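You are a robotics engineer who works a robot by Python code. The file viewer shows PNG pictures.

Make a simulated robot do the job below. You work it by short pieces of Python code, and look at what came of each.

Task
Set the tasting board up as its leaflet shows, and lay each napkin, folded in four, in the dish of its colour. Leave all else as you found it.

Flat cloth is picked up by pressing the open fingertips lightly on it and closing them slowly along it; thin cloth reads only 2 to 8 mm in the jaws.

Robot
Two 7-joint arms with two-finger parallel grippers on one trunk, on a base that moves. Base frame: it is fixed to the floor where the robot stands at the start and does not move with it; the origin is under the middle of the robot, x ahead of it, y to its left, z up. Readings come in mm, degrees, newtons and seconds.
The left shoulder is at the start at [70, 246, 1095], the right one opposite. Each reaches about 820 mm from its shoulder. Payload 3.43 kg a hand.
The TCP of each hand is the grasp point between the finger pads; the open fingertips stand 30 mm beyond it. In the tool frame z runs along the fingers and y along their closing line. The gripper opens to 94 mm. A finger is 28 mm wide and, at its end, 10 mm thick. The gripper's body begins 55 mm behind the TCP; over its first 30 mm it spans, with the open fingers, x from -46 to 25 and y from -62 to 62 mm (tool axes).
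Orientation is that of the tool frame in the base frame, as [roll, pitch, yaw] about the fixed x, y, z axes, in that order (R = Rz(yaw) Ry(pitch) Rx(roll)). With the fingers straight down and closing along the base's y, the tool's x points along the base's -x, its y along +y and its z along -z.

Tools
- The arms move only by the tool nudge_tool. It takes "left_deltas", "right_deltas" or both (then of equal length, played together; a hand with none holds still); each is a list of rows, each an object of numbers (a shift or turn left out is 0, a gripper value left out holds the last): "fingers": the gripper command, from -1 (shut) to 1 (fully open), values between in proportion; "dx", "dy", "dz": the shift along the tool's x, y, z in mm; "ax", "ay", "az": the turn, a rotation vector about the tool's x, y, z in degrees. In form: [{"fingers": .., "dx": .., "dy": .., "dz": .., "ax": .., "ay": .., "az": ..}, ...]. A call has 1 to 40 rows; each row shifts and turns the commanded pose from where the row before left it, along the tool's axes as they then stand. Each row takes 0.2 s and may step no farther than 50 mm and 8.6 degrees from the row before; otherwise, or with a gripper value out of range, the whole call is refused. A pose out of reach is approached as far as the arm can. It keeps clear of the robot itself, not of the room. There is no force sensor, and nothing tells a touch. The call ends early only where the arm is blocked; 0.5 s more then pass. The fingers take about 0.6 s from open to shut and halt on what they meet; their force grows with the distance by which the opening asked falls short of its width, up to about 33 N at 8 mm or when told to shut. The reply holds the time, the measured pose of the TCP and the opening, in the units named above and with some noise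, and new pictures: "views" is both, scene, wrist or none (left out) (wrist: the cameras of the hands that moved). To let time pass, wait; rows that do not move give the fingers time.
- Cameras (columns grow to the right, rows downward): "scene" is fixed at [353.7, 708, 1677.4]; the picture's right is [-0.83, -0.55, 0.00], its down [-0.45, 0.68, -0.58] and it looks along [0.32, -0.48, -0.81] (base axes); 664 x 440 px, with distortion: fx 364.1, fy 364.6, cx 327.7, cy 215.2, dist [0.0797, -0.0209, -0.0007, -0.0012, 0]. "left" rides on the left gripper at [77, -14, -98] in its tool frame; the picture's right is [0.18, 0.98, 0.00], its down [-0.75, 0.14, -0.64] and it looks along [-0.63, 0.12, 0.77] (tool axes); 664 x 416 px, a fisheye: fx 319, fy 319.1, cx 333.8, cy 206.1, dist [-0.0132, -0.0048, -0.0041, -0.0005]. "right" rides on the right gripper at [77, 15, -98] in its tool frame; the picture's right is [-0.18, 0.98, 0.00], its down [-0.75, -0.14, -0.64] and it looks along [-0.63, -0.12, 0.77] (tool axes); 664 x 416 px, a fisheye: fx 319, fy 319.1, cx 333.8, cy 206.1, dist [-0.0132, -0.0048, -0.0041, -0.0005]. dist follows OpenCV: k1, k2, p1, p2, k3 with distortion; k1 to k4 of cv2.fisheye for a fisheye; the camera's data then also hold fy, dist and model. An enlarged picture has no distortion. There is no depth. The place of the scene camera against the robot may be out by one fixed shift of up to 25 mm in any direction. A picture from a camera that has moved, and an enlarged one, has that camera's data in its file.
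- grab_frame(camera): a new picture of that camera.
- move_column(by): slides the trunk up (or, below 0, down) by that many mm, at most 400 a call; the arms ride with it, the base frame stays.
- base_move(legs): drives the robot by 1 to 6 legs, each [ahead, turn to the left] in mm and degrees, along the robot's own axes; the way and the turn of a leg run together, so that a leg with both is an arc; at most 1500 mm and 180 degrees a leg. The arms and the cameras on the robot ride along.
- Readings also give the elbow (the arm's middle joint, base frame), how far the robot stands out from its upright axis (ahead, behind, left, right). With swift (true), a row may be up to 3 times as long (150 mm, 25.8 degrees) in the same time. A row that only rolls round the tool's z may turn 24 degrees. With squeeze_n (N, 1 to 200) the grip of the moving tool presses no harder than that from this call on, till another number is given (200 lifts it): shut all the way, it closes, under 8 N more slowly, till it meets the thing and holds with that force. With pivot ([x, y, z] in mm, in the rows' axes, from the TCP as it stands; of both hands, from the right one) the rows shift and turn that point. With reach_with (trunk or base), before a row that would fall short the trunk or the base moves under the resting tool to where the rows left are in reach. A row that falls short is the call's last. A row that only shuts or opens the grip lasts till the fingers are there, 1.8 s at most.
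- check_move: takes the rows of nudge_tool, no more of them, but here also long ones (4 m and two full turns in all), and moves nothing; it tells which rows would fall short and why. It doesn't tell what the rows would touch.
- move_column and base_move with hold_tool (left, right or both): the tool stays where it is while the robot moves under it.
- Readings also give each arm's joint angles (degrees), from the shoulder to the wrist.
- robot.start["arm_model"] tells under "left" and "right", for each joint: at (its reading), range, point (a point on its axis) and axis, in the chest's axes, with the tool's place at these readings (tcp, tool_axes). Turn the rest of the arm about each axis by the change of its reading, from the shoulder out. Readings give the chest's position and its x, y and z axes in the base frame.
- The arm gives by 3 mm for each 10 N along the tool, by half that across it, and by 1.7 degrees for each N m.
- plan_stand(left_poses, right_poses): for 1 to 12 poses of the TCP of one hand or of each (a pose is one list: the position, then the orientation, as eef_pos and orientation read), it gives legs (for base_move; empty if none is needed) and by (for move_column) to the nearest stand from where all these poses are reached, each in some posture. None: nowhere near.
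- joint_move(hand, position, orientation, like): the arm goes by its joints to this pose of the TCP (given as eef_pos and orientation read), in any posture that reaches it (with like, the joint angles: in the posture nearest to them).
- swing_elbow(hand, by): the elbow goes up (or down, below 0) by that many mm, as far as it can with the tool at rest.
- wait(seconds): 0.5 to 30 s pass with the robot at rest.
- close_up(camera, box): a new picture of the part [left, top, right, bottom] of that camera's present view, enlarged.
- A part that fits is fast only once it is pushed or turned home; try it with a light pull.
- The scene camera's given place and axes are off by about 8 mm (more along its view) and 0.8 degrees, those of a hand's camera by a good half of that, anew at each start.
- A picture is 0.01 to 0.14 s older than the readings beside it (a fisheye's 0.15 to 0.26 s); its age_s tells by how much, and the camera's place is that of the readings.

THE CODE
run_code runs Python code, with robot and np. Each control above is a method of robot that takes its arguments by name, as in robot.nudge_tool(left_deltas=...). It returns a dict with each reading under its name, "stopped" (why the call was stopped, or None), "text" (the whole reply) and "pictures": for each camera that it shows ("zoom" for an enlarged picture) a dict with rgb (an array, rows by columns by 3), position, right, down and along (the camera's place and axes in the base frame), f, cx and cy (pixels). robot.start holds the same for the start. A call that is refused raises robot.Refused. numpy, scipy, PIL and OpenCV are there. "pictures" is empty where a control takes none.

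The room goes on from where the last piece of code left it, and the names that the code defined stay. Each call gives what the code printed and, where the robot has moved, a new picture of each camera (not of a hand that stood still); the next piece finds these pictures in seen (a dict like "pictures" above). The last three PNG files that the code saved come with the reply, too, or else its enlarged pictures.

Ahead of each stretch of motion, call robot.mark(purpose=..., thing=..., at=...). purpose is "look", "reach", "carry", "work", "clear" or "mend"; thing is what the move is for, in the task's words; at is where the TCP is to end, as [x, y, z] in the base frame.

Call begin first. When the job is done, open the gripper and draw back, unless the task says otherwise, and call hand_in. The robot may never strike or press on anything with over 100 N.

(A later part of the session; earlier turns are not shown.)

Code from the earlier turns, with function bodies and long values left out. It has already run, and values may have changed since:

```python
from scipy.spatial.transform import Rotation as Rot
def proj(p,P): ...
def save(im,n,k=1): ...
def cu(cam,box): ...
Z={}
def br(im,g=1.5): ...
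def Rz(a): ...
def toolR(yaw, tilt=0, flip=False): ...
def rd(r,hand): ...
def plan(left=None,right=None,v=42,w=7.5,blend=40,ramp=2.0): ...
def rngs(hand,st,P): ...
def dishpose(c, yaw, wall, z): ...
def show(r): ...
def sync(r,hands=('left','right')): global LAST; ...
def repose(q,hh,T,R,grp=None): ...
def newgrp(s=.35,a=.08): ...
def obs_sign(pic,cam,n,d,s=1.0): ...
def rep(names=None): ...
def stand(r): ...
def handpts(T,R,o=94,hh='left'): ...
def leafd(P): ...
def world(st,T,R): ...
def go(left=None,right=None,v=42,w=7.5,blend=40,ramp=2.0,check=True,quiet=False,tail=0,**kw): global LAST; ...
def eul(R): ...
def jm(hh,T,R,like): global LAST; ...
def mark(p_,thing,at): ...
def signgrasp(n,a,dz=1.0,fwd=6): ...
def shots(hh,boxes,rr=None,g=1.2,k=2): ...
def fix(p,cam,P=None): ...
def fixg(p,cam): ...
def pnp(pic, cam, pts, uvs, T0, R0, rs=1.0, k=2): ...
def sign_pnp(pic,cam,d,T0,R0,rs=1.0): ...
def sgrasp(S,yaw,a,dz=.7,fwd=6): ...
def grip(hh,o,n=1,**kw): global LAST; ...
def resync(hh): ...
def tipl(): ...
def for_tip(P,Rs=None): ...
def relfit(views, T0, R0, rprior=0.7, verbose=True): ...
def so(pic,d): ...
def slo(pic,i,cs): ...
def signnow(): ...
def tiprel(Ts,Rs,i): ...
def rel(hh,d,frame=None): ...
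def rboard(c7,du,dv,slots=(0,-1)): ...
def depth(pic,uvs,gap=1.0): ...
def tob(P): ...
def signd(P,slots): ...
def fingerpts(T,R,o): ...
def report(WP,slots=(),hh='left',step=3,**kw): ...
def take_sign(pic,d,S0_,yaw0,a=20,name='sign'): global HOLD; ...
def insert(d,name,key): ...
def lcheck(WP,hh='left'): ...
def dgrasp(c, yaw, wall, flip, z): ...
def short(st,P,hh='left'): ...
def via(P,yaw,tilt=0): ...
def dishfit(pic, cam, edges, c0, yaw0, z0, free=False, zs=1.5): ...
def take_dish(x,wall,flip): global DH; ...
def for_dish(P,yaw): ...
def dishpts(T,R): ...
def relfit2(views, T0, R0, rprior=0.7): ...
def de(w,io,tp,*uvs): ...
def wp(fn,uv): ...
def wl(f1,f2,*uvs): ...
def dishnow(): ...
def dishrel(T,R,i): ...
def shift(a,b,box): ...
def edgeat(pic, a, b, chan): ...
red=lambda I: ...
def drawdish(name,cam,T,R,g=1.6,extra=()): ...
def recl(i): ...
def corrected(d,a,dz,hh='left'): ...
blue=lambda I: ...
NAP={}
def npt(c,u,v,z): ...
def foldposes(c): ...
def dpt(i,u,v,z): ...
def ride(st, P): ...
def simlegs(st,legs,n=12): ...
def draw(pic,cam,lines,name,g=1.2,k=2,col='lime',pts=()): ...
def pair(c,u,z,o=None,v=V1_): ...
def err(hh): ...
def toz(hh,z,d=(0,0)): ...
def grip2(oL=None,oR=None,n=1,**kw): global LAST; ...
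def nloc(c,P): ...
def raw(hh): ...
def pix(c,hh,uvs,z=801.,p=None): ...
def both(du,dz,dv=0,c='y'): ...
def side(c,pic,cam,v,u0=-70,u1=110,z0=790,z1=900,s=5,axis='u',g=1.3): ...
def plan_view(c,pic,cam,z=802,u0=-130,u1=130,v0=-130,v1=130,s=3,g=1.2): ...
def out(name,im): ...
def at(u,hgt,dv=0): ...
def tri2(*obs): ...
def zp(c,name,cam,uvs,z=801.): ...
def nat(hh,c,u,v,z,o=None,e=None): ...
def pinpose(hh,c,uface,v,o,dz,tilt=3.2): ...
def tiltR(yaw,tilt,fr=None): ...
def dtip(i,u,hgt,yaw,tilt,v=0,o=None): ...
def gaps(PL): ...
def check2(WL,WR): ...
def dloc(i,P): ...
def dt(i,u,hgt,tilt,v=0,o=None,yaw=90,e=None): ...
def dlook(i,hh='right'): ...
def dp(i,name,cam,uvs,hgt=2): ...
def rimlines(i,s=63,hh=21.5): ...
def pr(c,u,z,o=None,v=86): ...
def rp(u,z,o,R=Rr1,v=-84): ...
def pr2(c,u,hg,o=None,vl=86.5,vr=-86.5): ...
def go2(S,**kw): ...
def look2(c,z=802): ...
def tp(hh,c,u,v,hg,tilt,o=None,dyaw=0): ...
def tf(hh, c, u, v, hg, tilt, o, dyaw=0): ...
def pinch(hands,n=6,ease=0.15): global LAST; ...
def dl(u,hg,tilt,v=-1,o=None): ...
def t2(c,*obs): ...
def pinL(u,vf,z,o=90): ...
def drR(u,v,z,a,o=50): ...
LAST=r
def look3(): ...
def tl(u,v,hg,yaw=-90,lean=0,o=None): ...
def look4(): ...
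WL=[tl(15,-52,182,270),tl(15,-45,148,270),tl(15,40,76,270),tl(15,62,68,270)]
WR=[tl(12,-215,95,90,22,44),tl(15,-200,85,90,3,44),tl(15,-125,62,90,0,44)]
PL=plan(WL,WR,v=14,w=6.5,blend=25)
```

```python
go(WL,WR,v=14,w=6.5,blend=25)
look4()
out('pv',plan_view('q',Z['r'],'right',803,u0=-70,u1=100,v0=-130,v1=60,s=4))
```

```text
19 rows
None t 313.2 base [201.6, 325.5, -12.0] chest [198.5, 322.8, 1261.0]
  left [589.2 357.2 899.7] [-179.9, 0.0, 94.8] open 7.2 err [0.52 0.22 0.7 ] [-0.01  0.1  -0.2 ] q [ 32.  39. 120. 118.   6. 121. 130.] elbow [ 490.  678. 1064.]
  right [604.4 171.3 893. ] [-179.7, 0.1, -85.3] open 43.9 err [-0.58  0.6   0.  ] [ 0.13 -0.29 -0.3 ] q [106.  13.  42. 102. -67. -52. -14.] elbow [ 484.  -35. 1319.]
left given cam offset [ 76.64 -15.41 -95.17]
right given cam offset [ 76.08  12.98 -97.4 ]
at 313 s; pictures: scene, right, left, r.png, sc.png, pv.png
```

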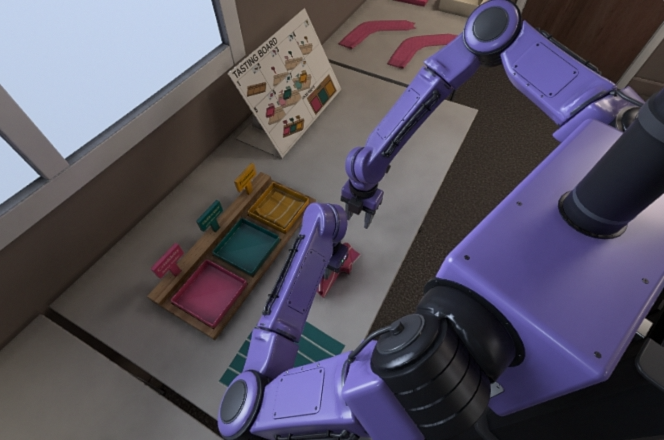

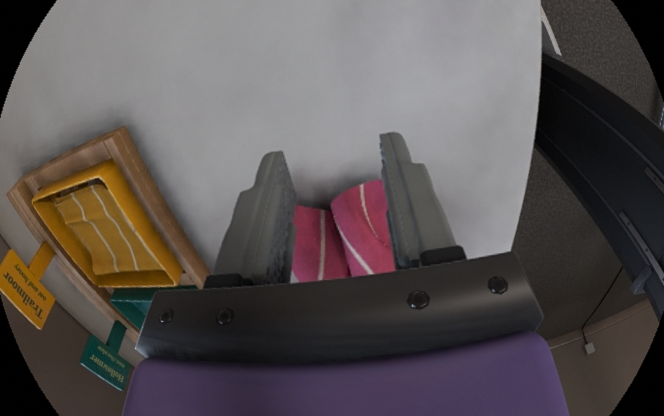

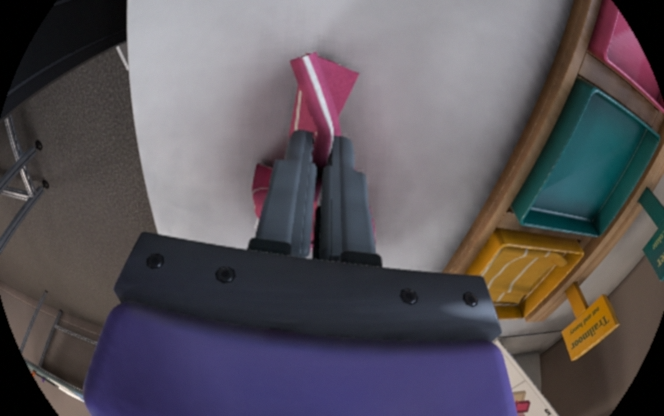

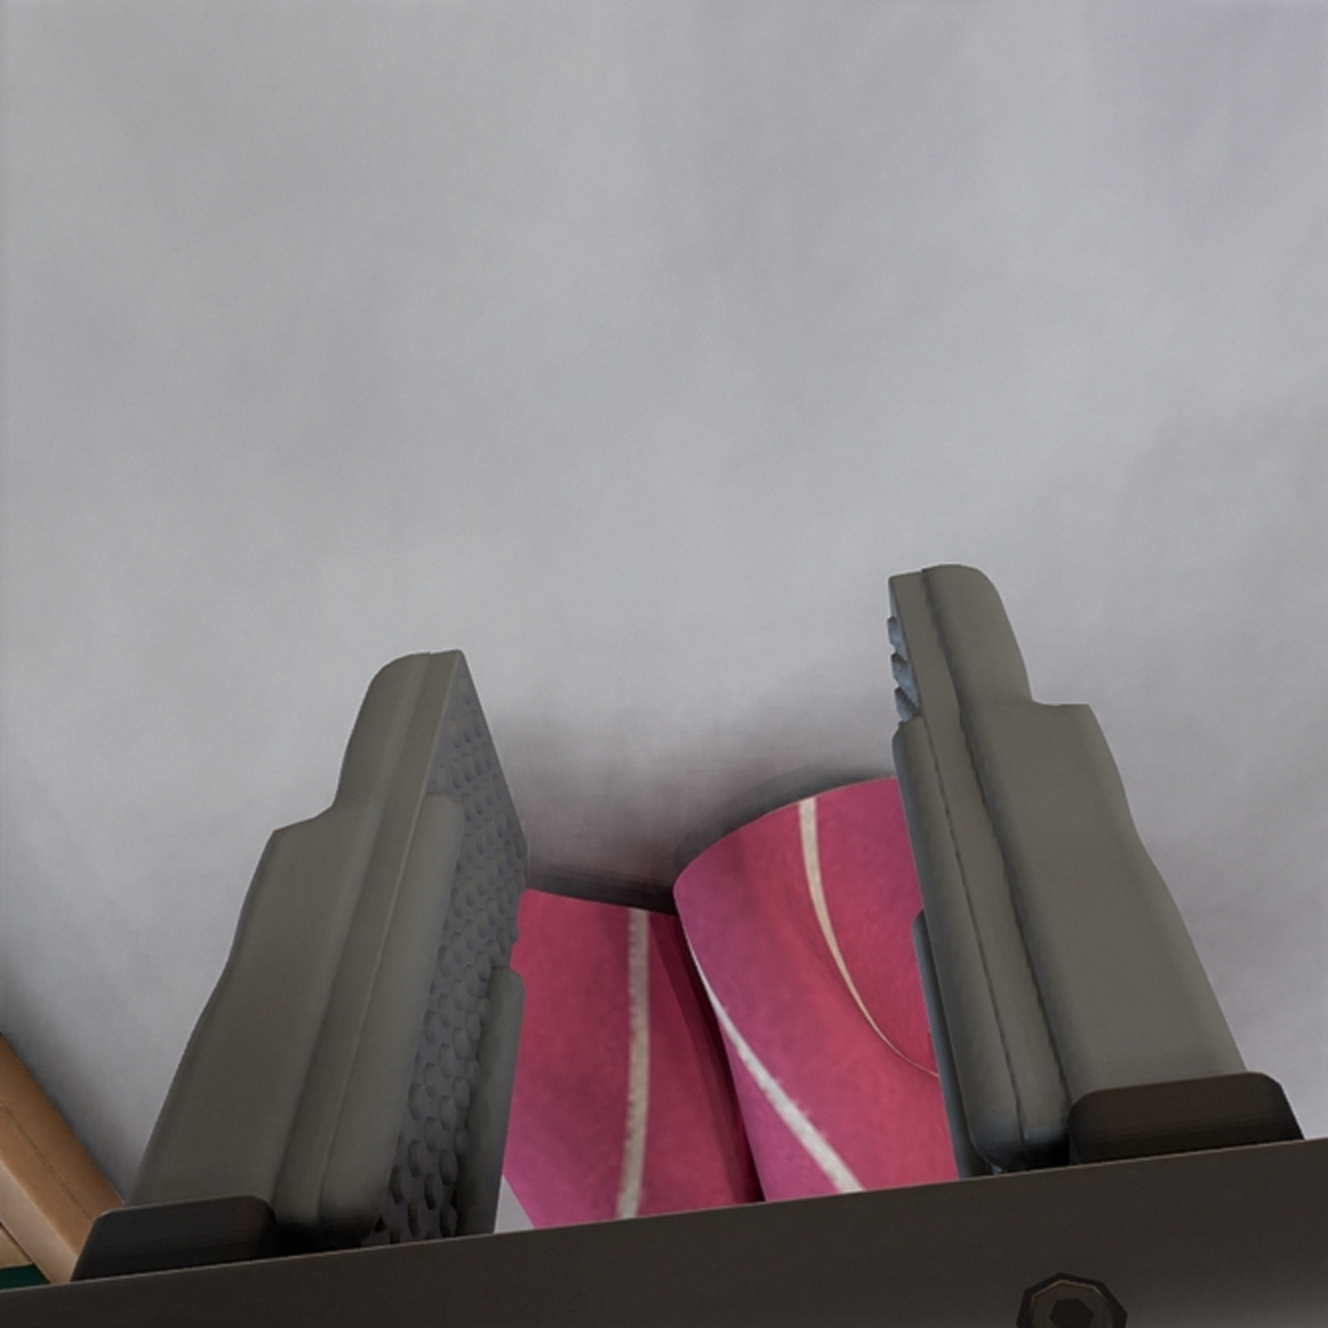

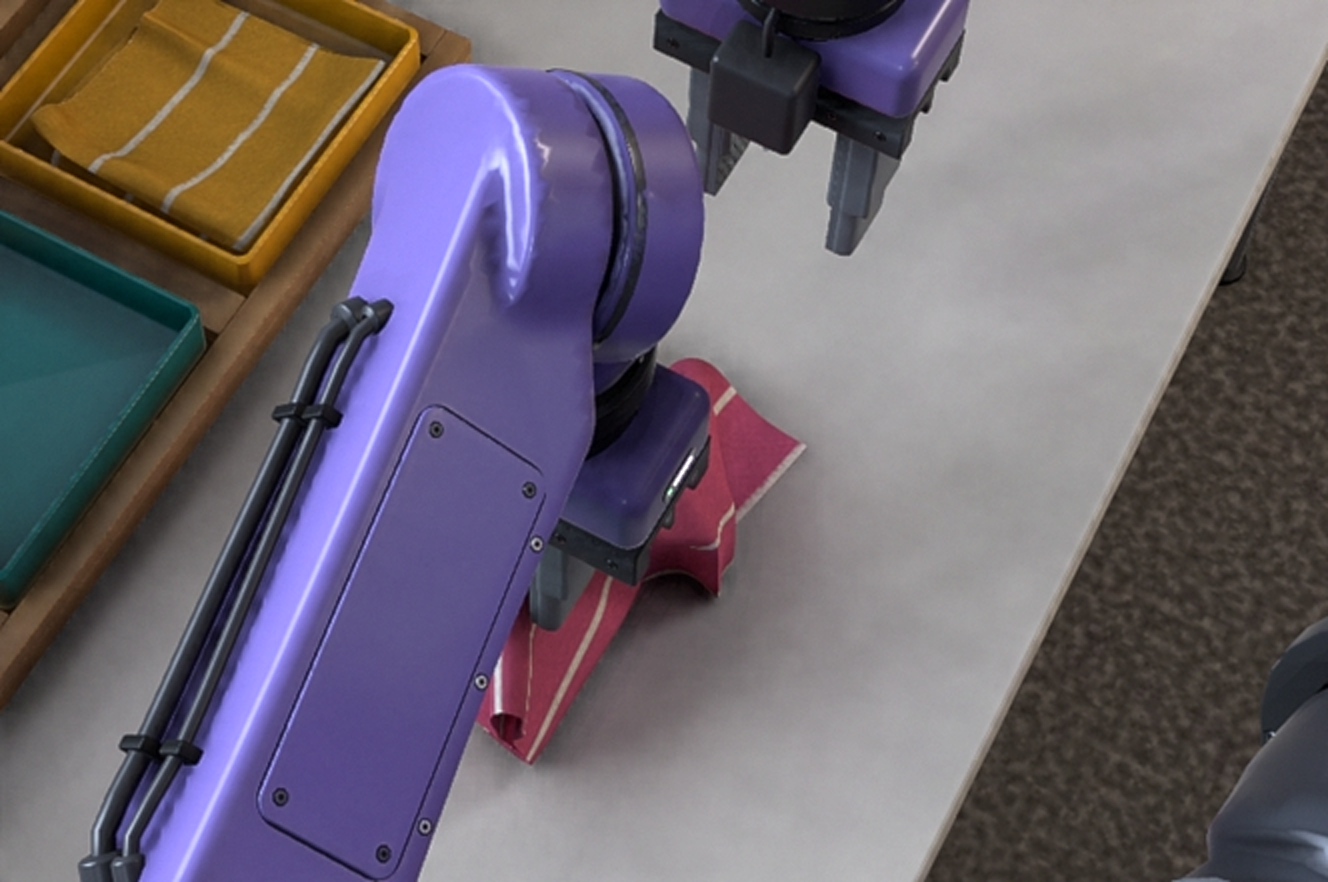

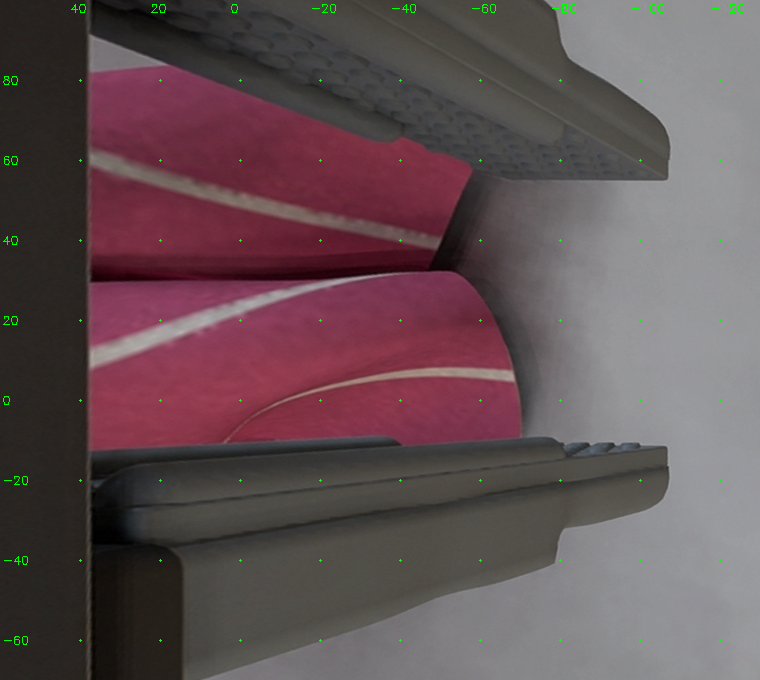

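```python
print('BL, edge',zp('q','sc','scene',[(805,445),(738,520)],802))
print('stripe70',t2('q',(Z['r'],'right',(807,800)),(Z['sc'],'scene',(730,392))))
print('crest',t2('q',(Z['r'],'right',(676,880)),(Z['sc'],'scene',(690,359))))
print('far',zp('q','r','right',[(640,910),(527,890),(676,915)],803))
shots('left',{'l2':[220,120,420,260]},g=1.3)
```

```text
BL, edge [[-26.3 -66.4 802. ]
 [-19.  -26.1 802. ]]
stripe70 (array([  6.75, -70.41, 806.5 ]), [0.9, 0.9])
crest (array([ 26.39, -68.63, 819.51]), [2.0, 2.0])
far [[ 38.9 -49.5 803. ]
 [ 57.8 -57.8 803. ]
 [ 32.7 -47.1 803. ]]
left given cam offset [ 76.64 -15.41 -95.17]
at 313 s; pictures: l2.png
```

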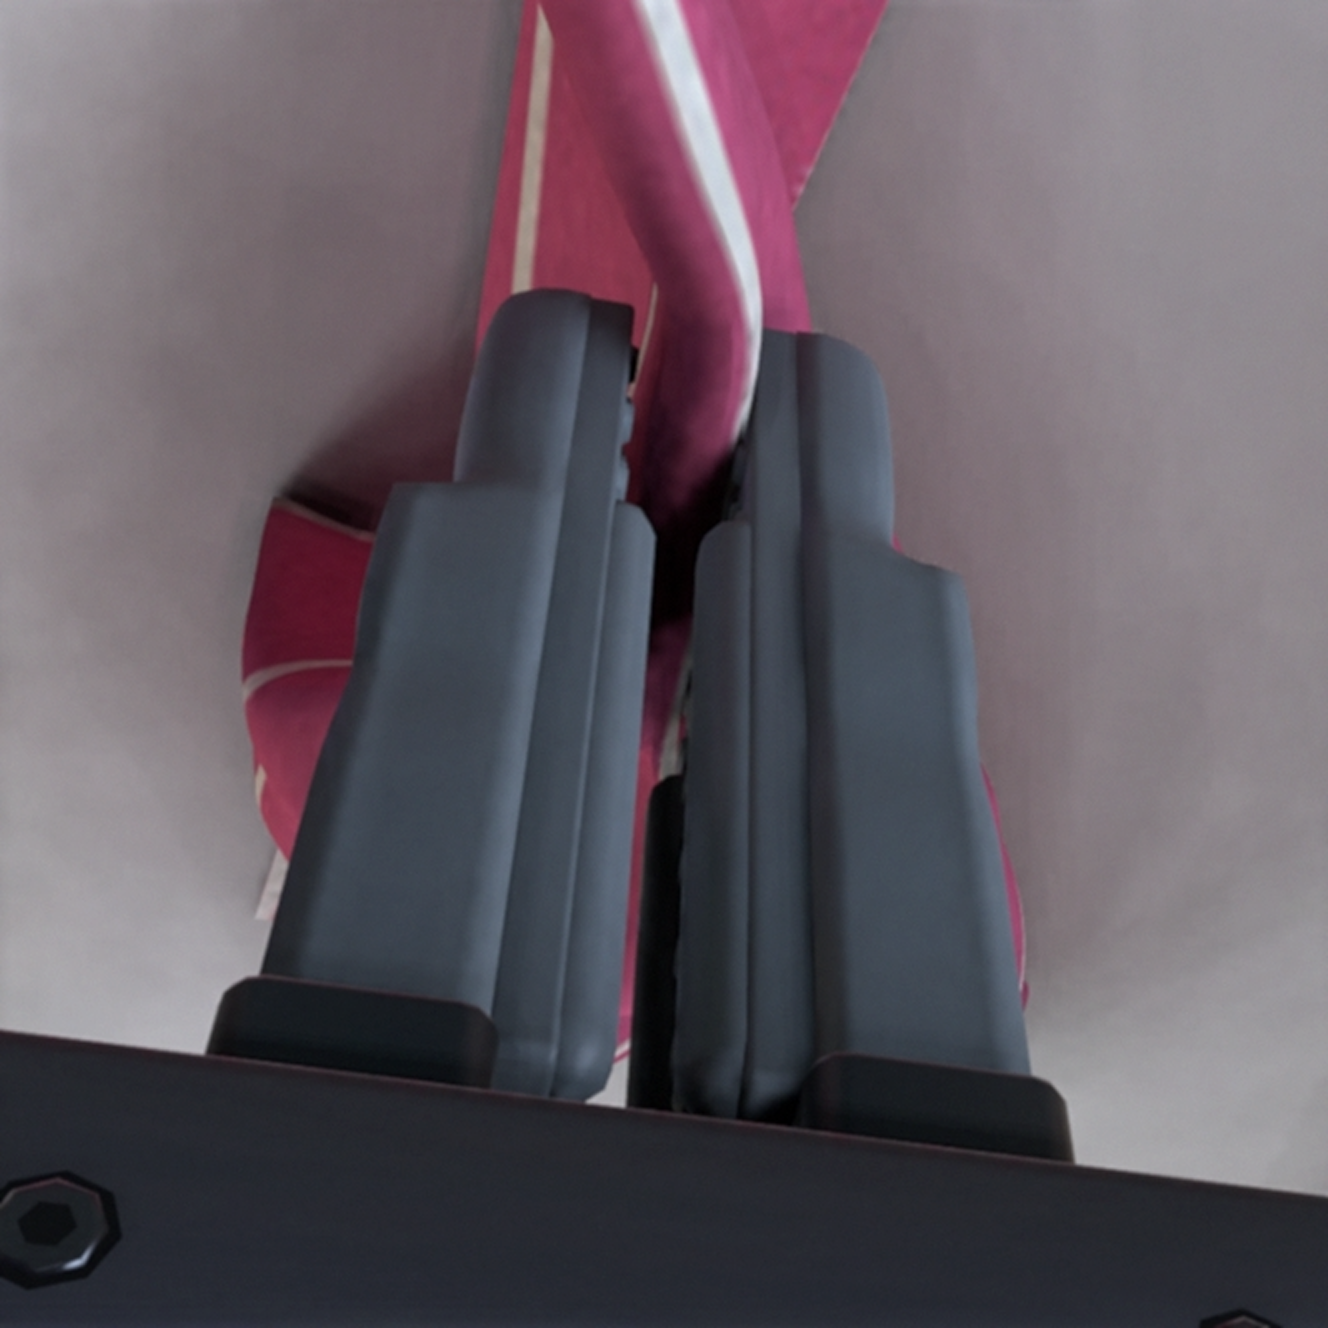

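```python
mark('mend','pink napkin',tl(-97,-48,0,90)[0])
WL=[tl(10,62,64,270,-12)]; WR=[tl(-14,-70,42,90,0,10),tl(-14,-53,22,90,0,8),tl(-14,-53,-2.6,90,0,8)]
PL=plan(WL,WR,v=16,blend=10); print(len(PL['left']),gaps(PL))
go(WL,WR,v=16,blend=10)
shots('right',{'r':[170,40,490,290]},g=1.4)
WL=[tl(-5,54,56,270,-12)]; WR=[tl(-97,-48,-2.6,90,0,8)]
PL=plan(WL,WR,v=12); print(len(PL['left']),gaps(PL))
```

```text
9 47
9 rows
None t 315.6 base [201.6, 325.5, -12.0] chest [197.3, 320.7, 1259.4]
  left [582.2 363.7 894.5] [179.8, 11.7, 95.0] open 7.2 err [-0.96  0.94  0.16] [ 0.32 -0.17  0.04] q [ 21.  45. 129. 124.  14. 104. 134.] elbow [ 452.  710. 1060.]
  right [568.3 242.7 830.6] [-179.7, -0.1, -84.9] open 8.0 err [-1.51  2.81  2.2 ] [-0.07 -0.31  0.1 ] q [ 97.  -1.  41.  96. -75. -47.  -2.] elbow [ 504.   29. 1275.]
right given cam offset [ 78.64  13.42 -98.23]
9 43
at 316 s; pictures: scene, right, left, r.png
```

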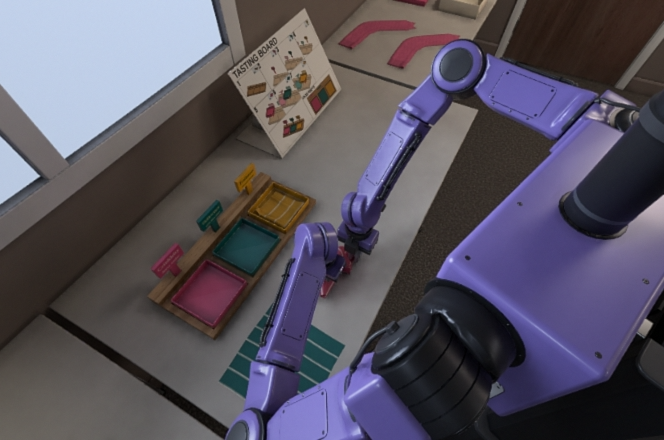

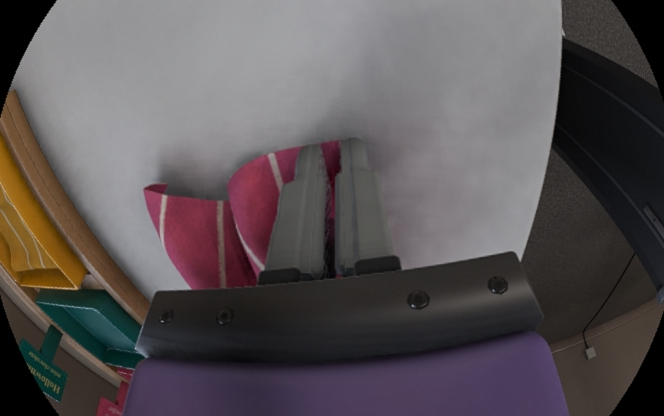

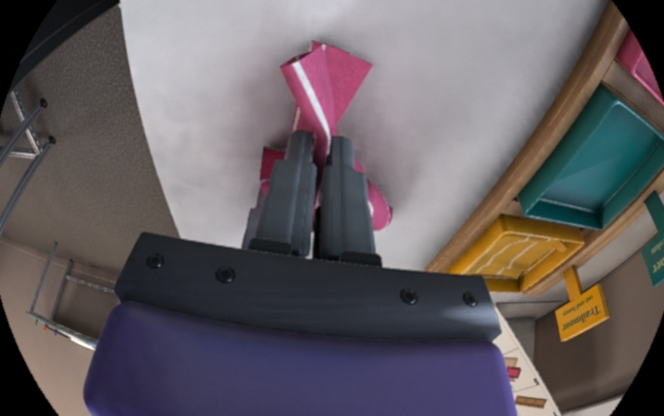

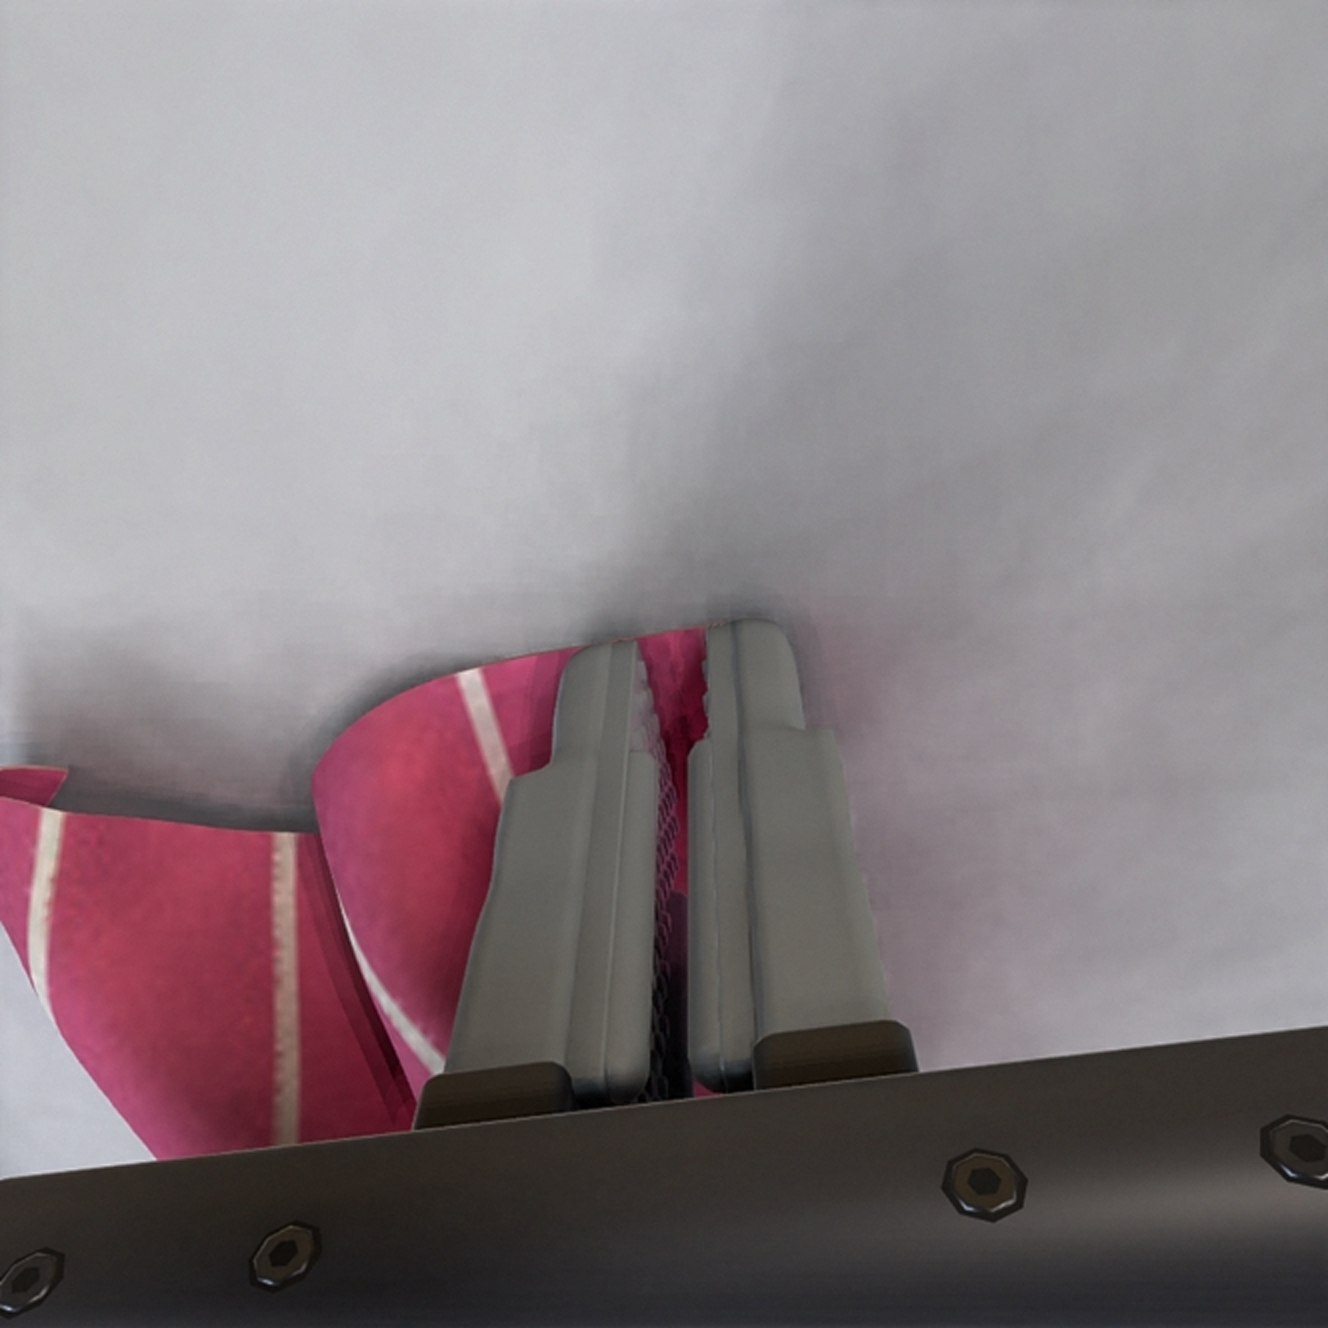

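```python
WL=[tl(8,58,58,270,-12)]; WR=[tl(-75,-52,-2.6,90,0,8)]
go(WL,WR,v=12)
shots('right',{'r':[90,40,410,290]},g=1.4)
out('pv',plan_view('q',Z['r'],'right',802,u0=-100,u1=100,v0=-100,v1=60,s=4))
```

```text
7 rows
None t 317.6 base [201.6, 325.5, -12.0] chest [197.7, 322.5, 1258.9]
  left [581.4 359.8 888.7] [179.8, 11.7, 95.0] open 7.2 err [-0.11  1.2   0.36] [ 0.32 -0.17  0.04] q [ 21.  44. 128. 123.  13. 104. 134.] elbow [ 453.  704. 1055.]
  right [509.4 239.1 831.4] [-179.5, 0.1, -84.8] open 7.9 err [0.44 3.53 3.  ] [ 0.14 -0.49  0.2 ] q [101.  -3.  38. 109. -86. -43.  14.] elbow [ 502.   38. 1289.]
right given cam offset [ 77.45  14.54 -98.17]
at 318 s; pictures: scene, right, left, r.png, pv.png
```

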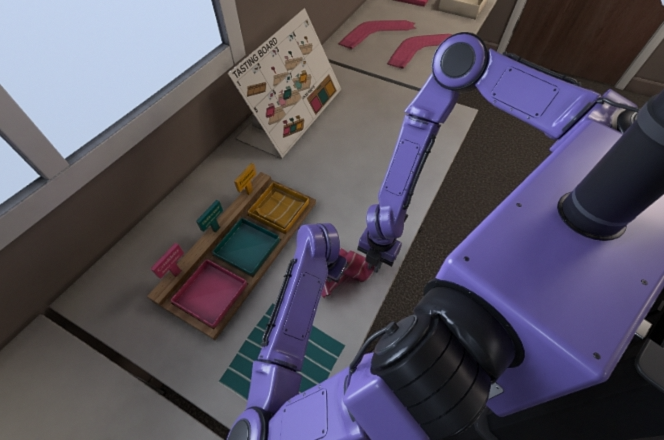

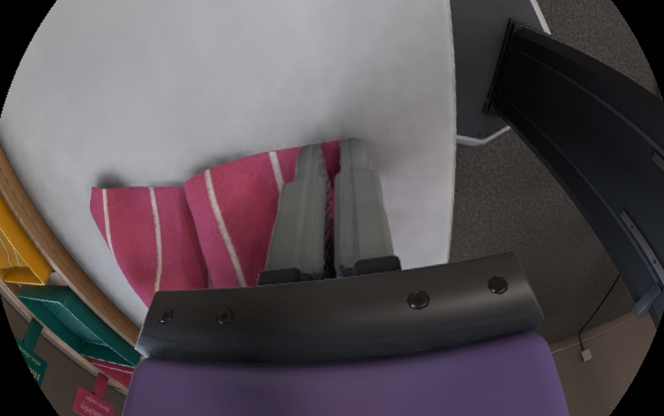

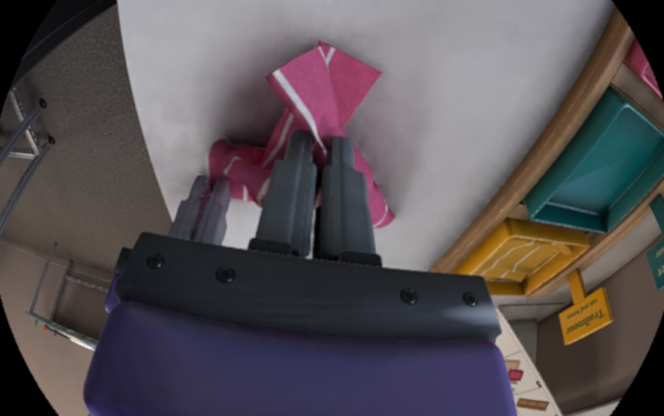

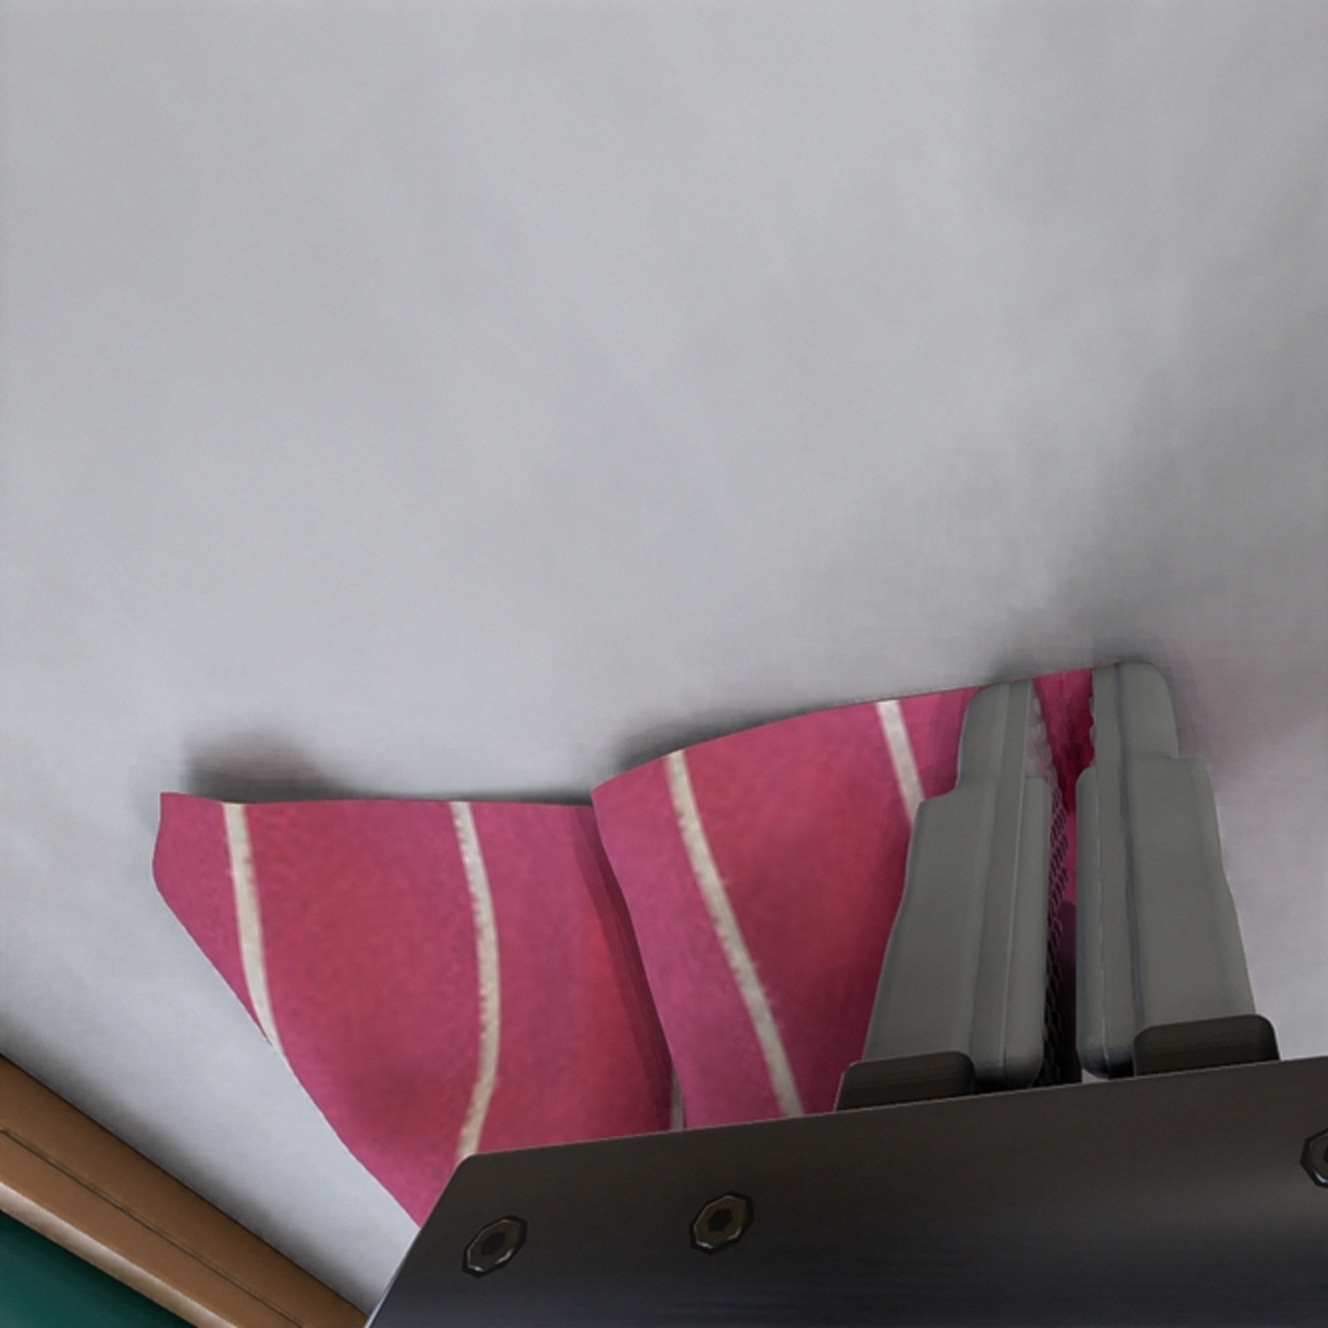

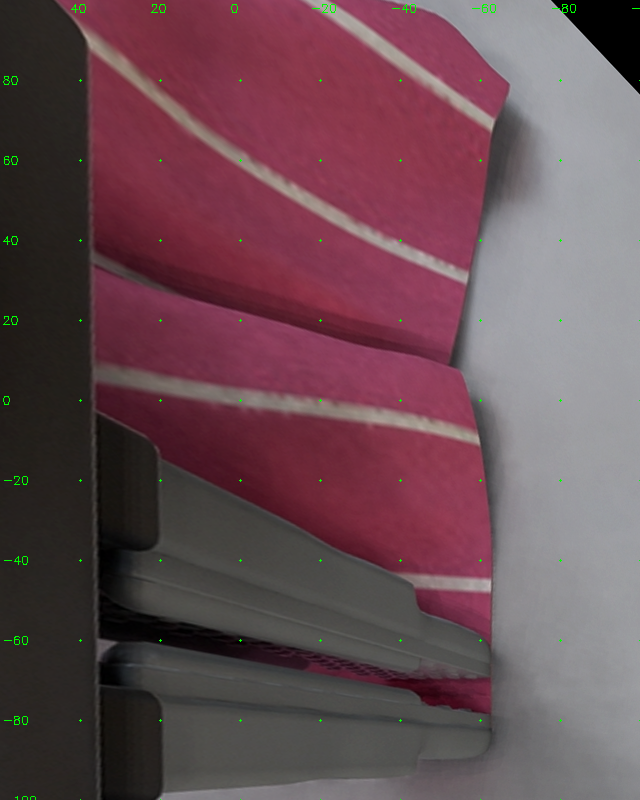

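```python
WR=[tl(-88,-41,-2.6,83,0,8),tl(-101,-29,-2.6,75,0,8)]; WL=[tl(8,58,58,270,-12)]
PL=plan(WL,WR,v=9); print(len(PL['left']),gaps(PL))
go(right=WR,v=9,blend=10)
shots('right',{'r':[90,40,410,290]},g=1.4)
out('pv',plan_view('q',Z['r'],'right',802,u0=-110,u1=90,v0=-100,v1=60,s=4))
```

```text
6 40
6 rows
None t 319.2 base [201.6, 325.6, -12.0] chest [197.8, 322.3, 1258.8]
  left [581.4 359.8 888.8] [179.8, 11.7, 95.0] open 7.2 err [-0.11  1.2   0.46] [ 0.32 -0.17  0.04] q [ 21.  44. 128. 123.  13. 104. 134.] elbow [ 453.  704. 1055.]
  right [482.1 258.1 831.2] [-179.9, -0.1, -100.2] open 8.0 err [1.05 1.88 2.8 ] [-0.12 -0.08 -0.2 ] q [102.  -8.  38. 111. -88. -43.  36.] elbow [ 504.   60. 1293.]
right given cam offset [ 77.24  13.7  -97.59]
at 319 s; pictures: scene, right, r.png, pv.png
```

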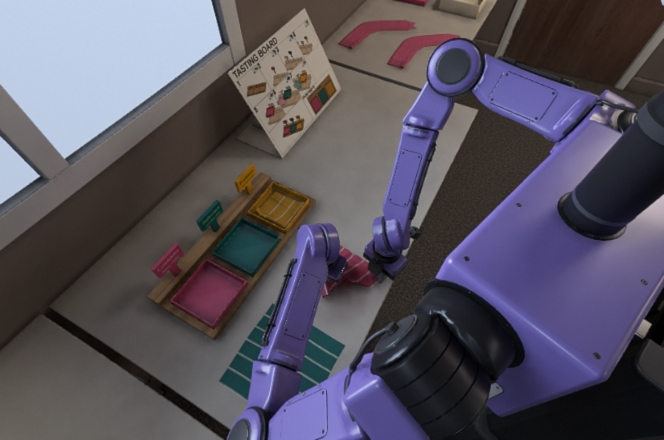

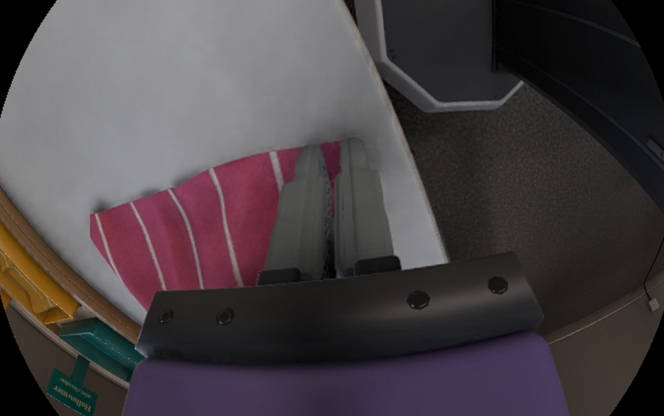

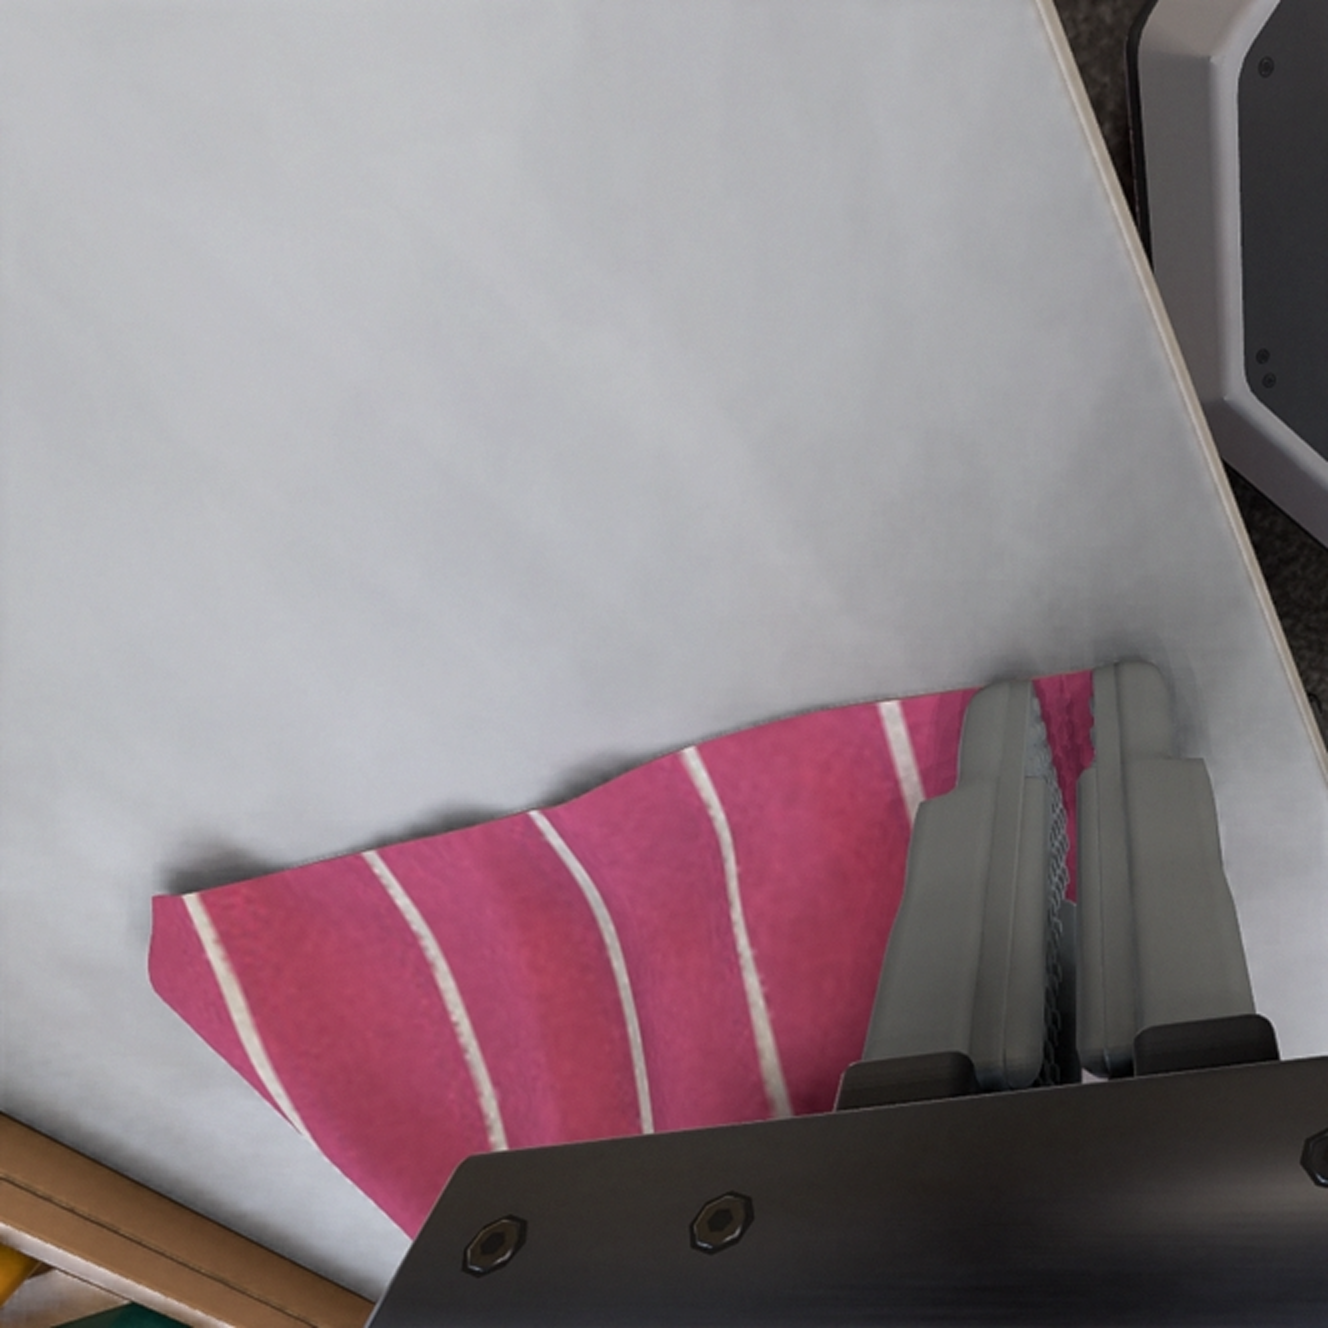

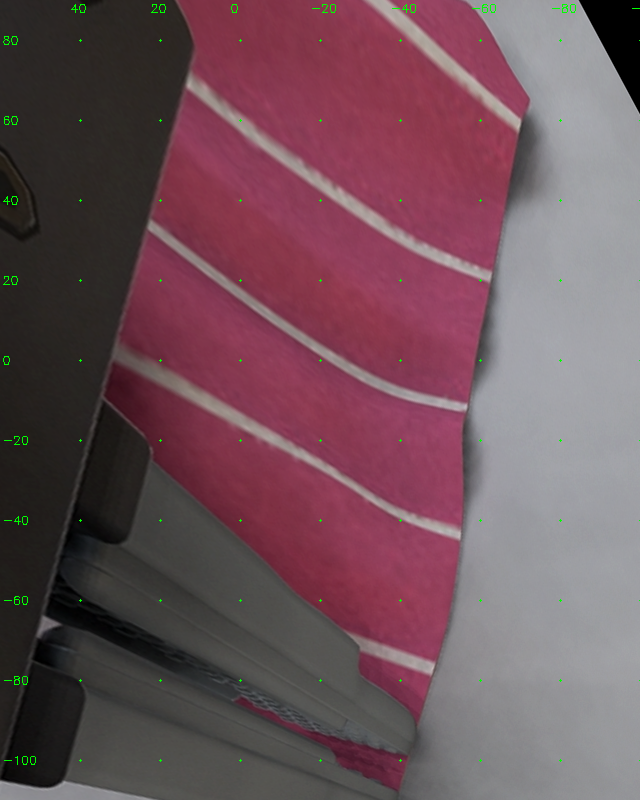

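```python
mark('reach','pink napkin',tl(-9,-41,0,82)[0])
WR=[tl(-101,-29,22,75,0,8),tl(-55,-52,40,78,0,40),tl(-9,-42,22,82,0,44)]; WL=[tl(8,58,58,270,-12)]
PL=plan(WL,WR,v=24,blend=15); print(len(PL['left']),gaps(PL))
go(right=WR,v=24,blend=15)
shots('right',{'r':[170,40,490,290]},g=1.4)
out('pv',plan_view('q',Z['r'],'right',802,u0=-90,u1=80,v0=-100,v1=30,s=5)); print(nloc('q',rd(LAST,'right')[0]))
```

```text
7 34
7 rows
None t 321.2 base [201.6, 325.5, -12.0] chest [198.1, 322.3, 1258.4]
  left [581.7 359.8 888.4] [179.8, 11.7, 95.0] open 7.2 err [0.19 1.2  0.06] [ 0.32 -0.17  0.04] q [ 21.  44. 128. 123.  13. 104. 134.] elbow [ 453.  704. 1055.]
  right [573.2 252.3 854.2] [-179.9, 0.1, -93.1] open 44.0 err [-0.64  1.01  1.2 ] [ 0.09 -0.11 -0.1 ] q [100.  -1.  43.  98. -71. -49.   6.] elbow [ 503.   30. 1287.]
right given cam offset [ 76.8   13.79 -98.06]
[ -9.54 -40.94 854.2 ]
at 321 s; pictures: scene, right, r.png, pv.png
```

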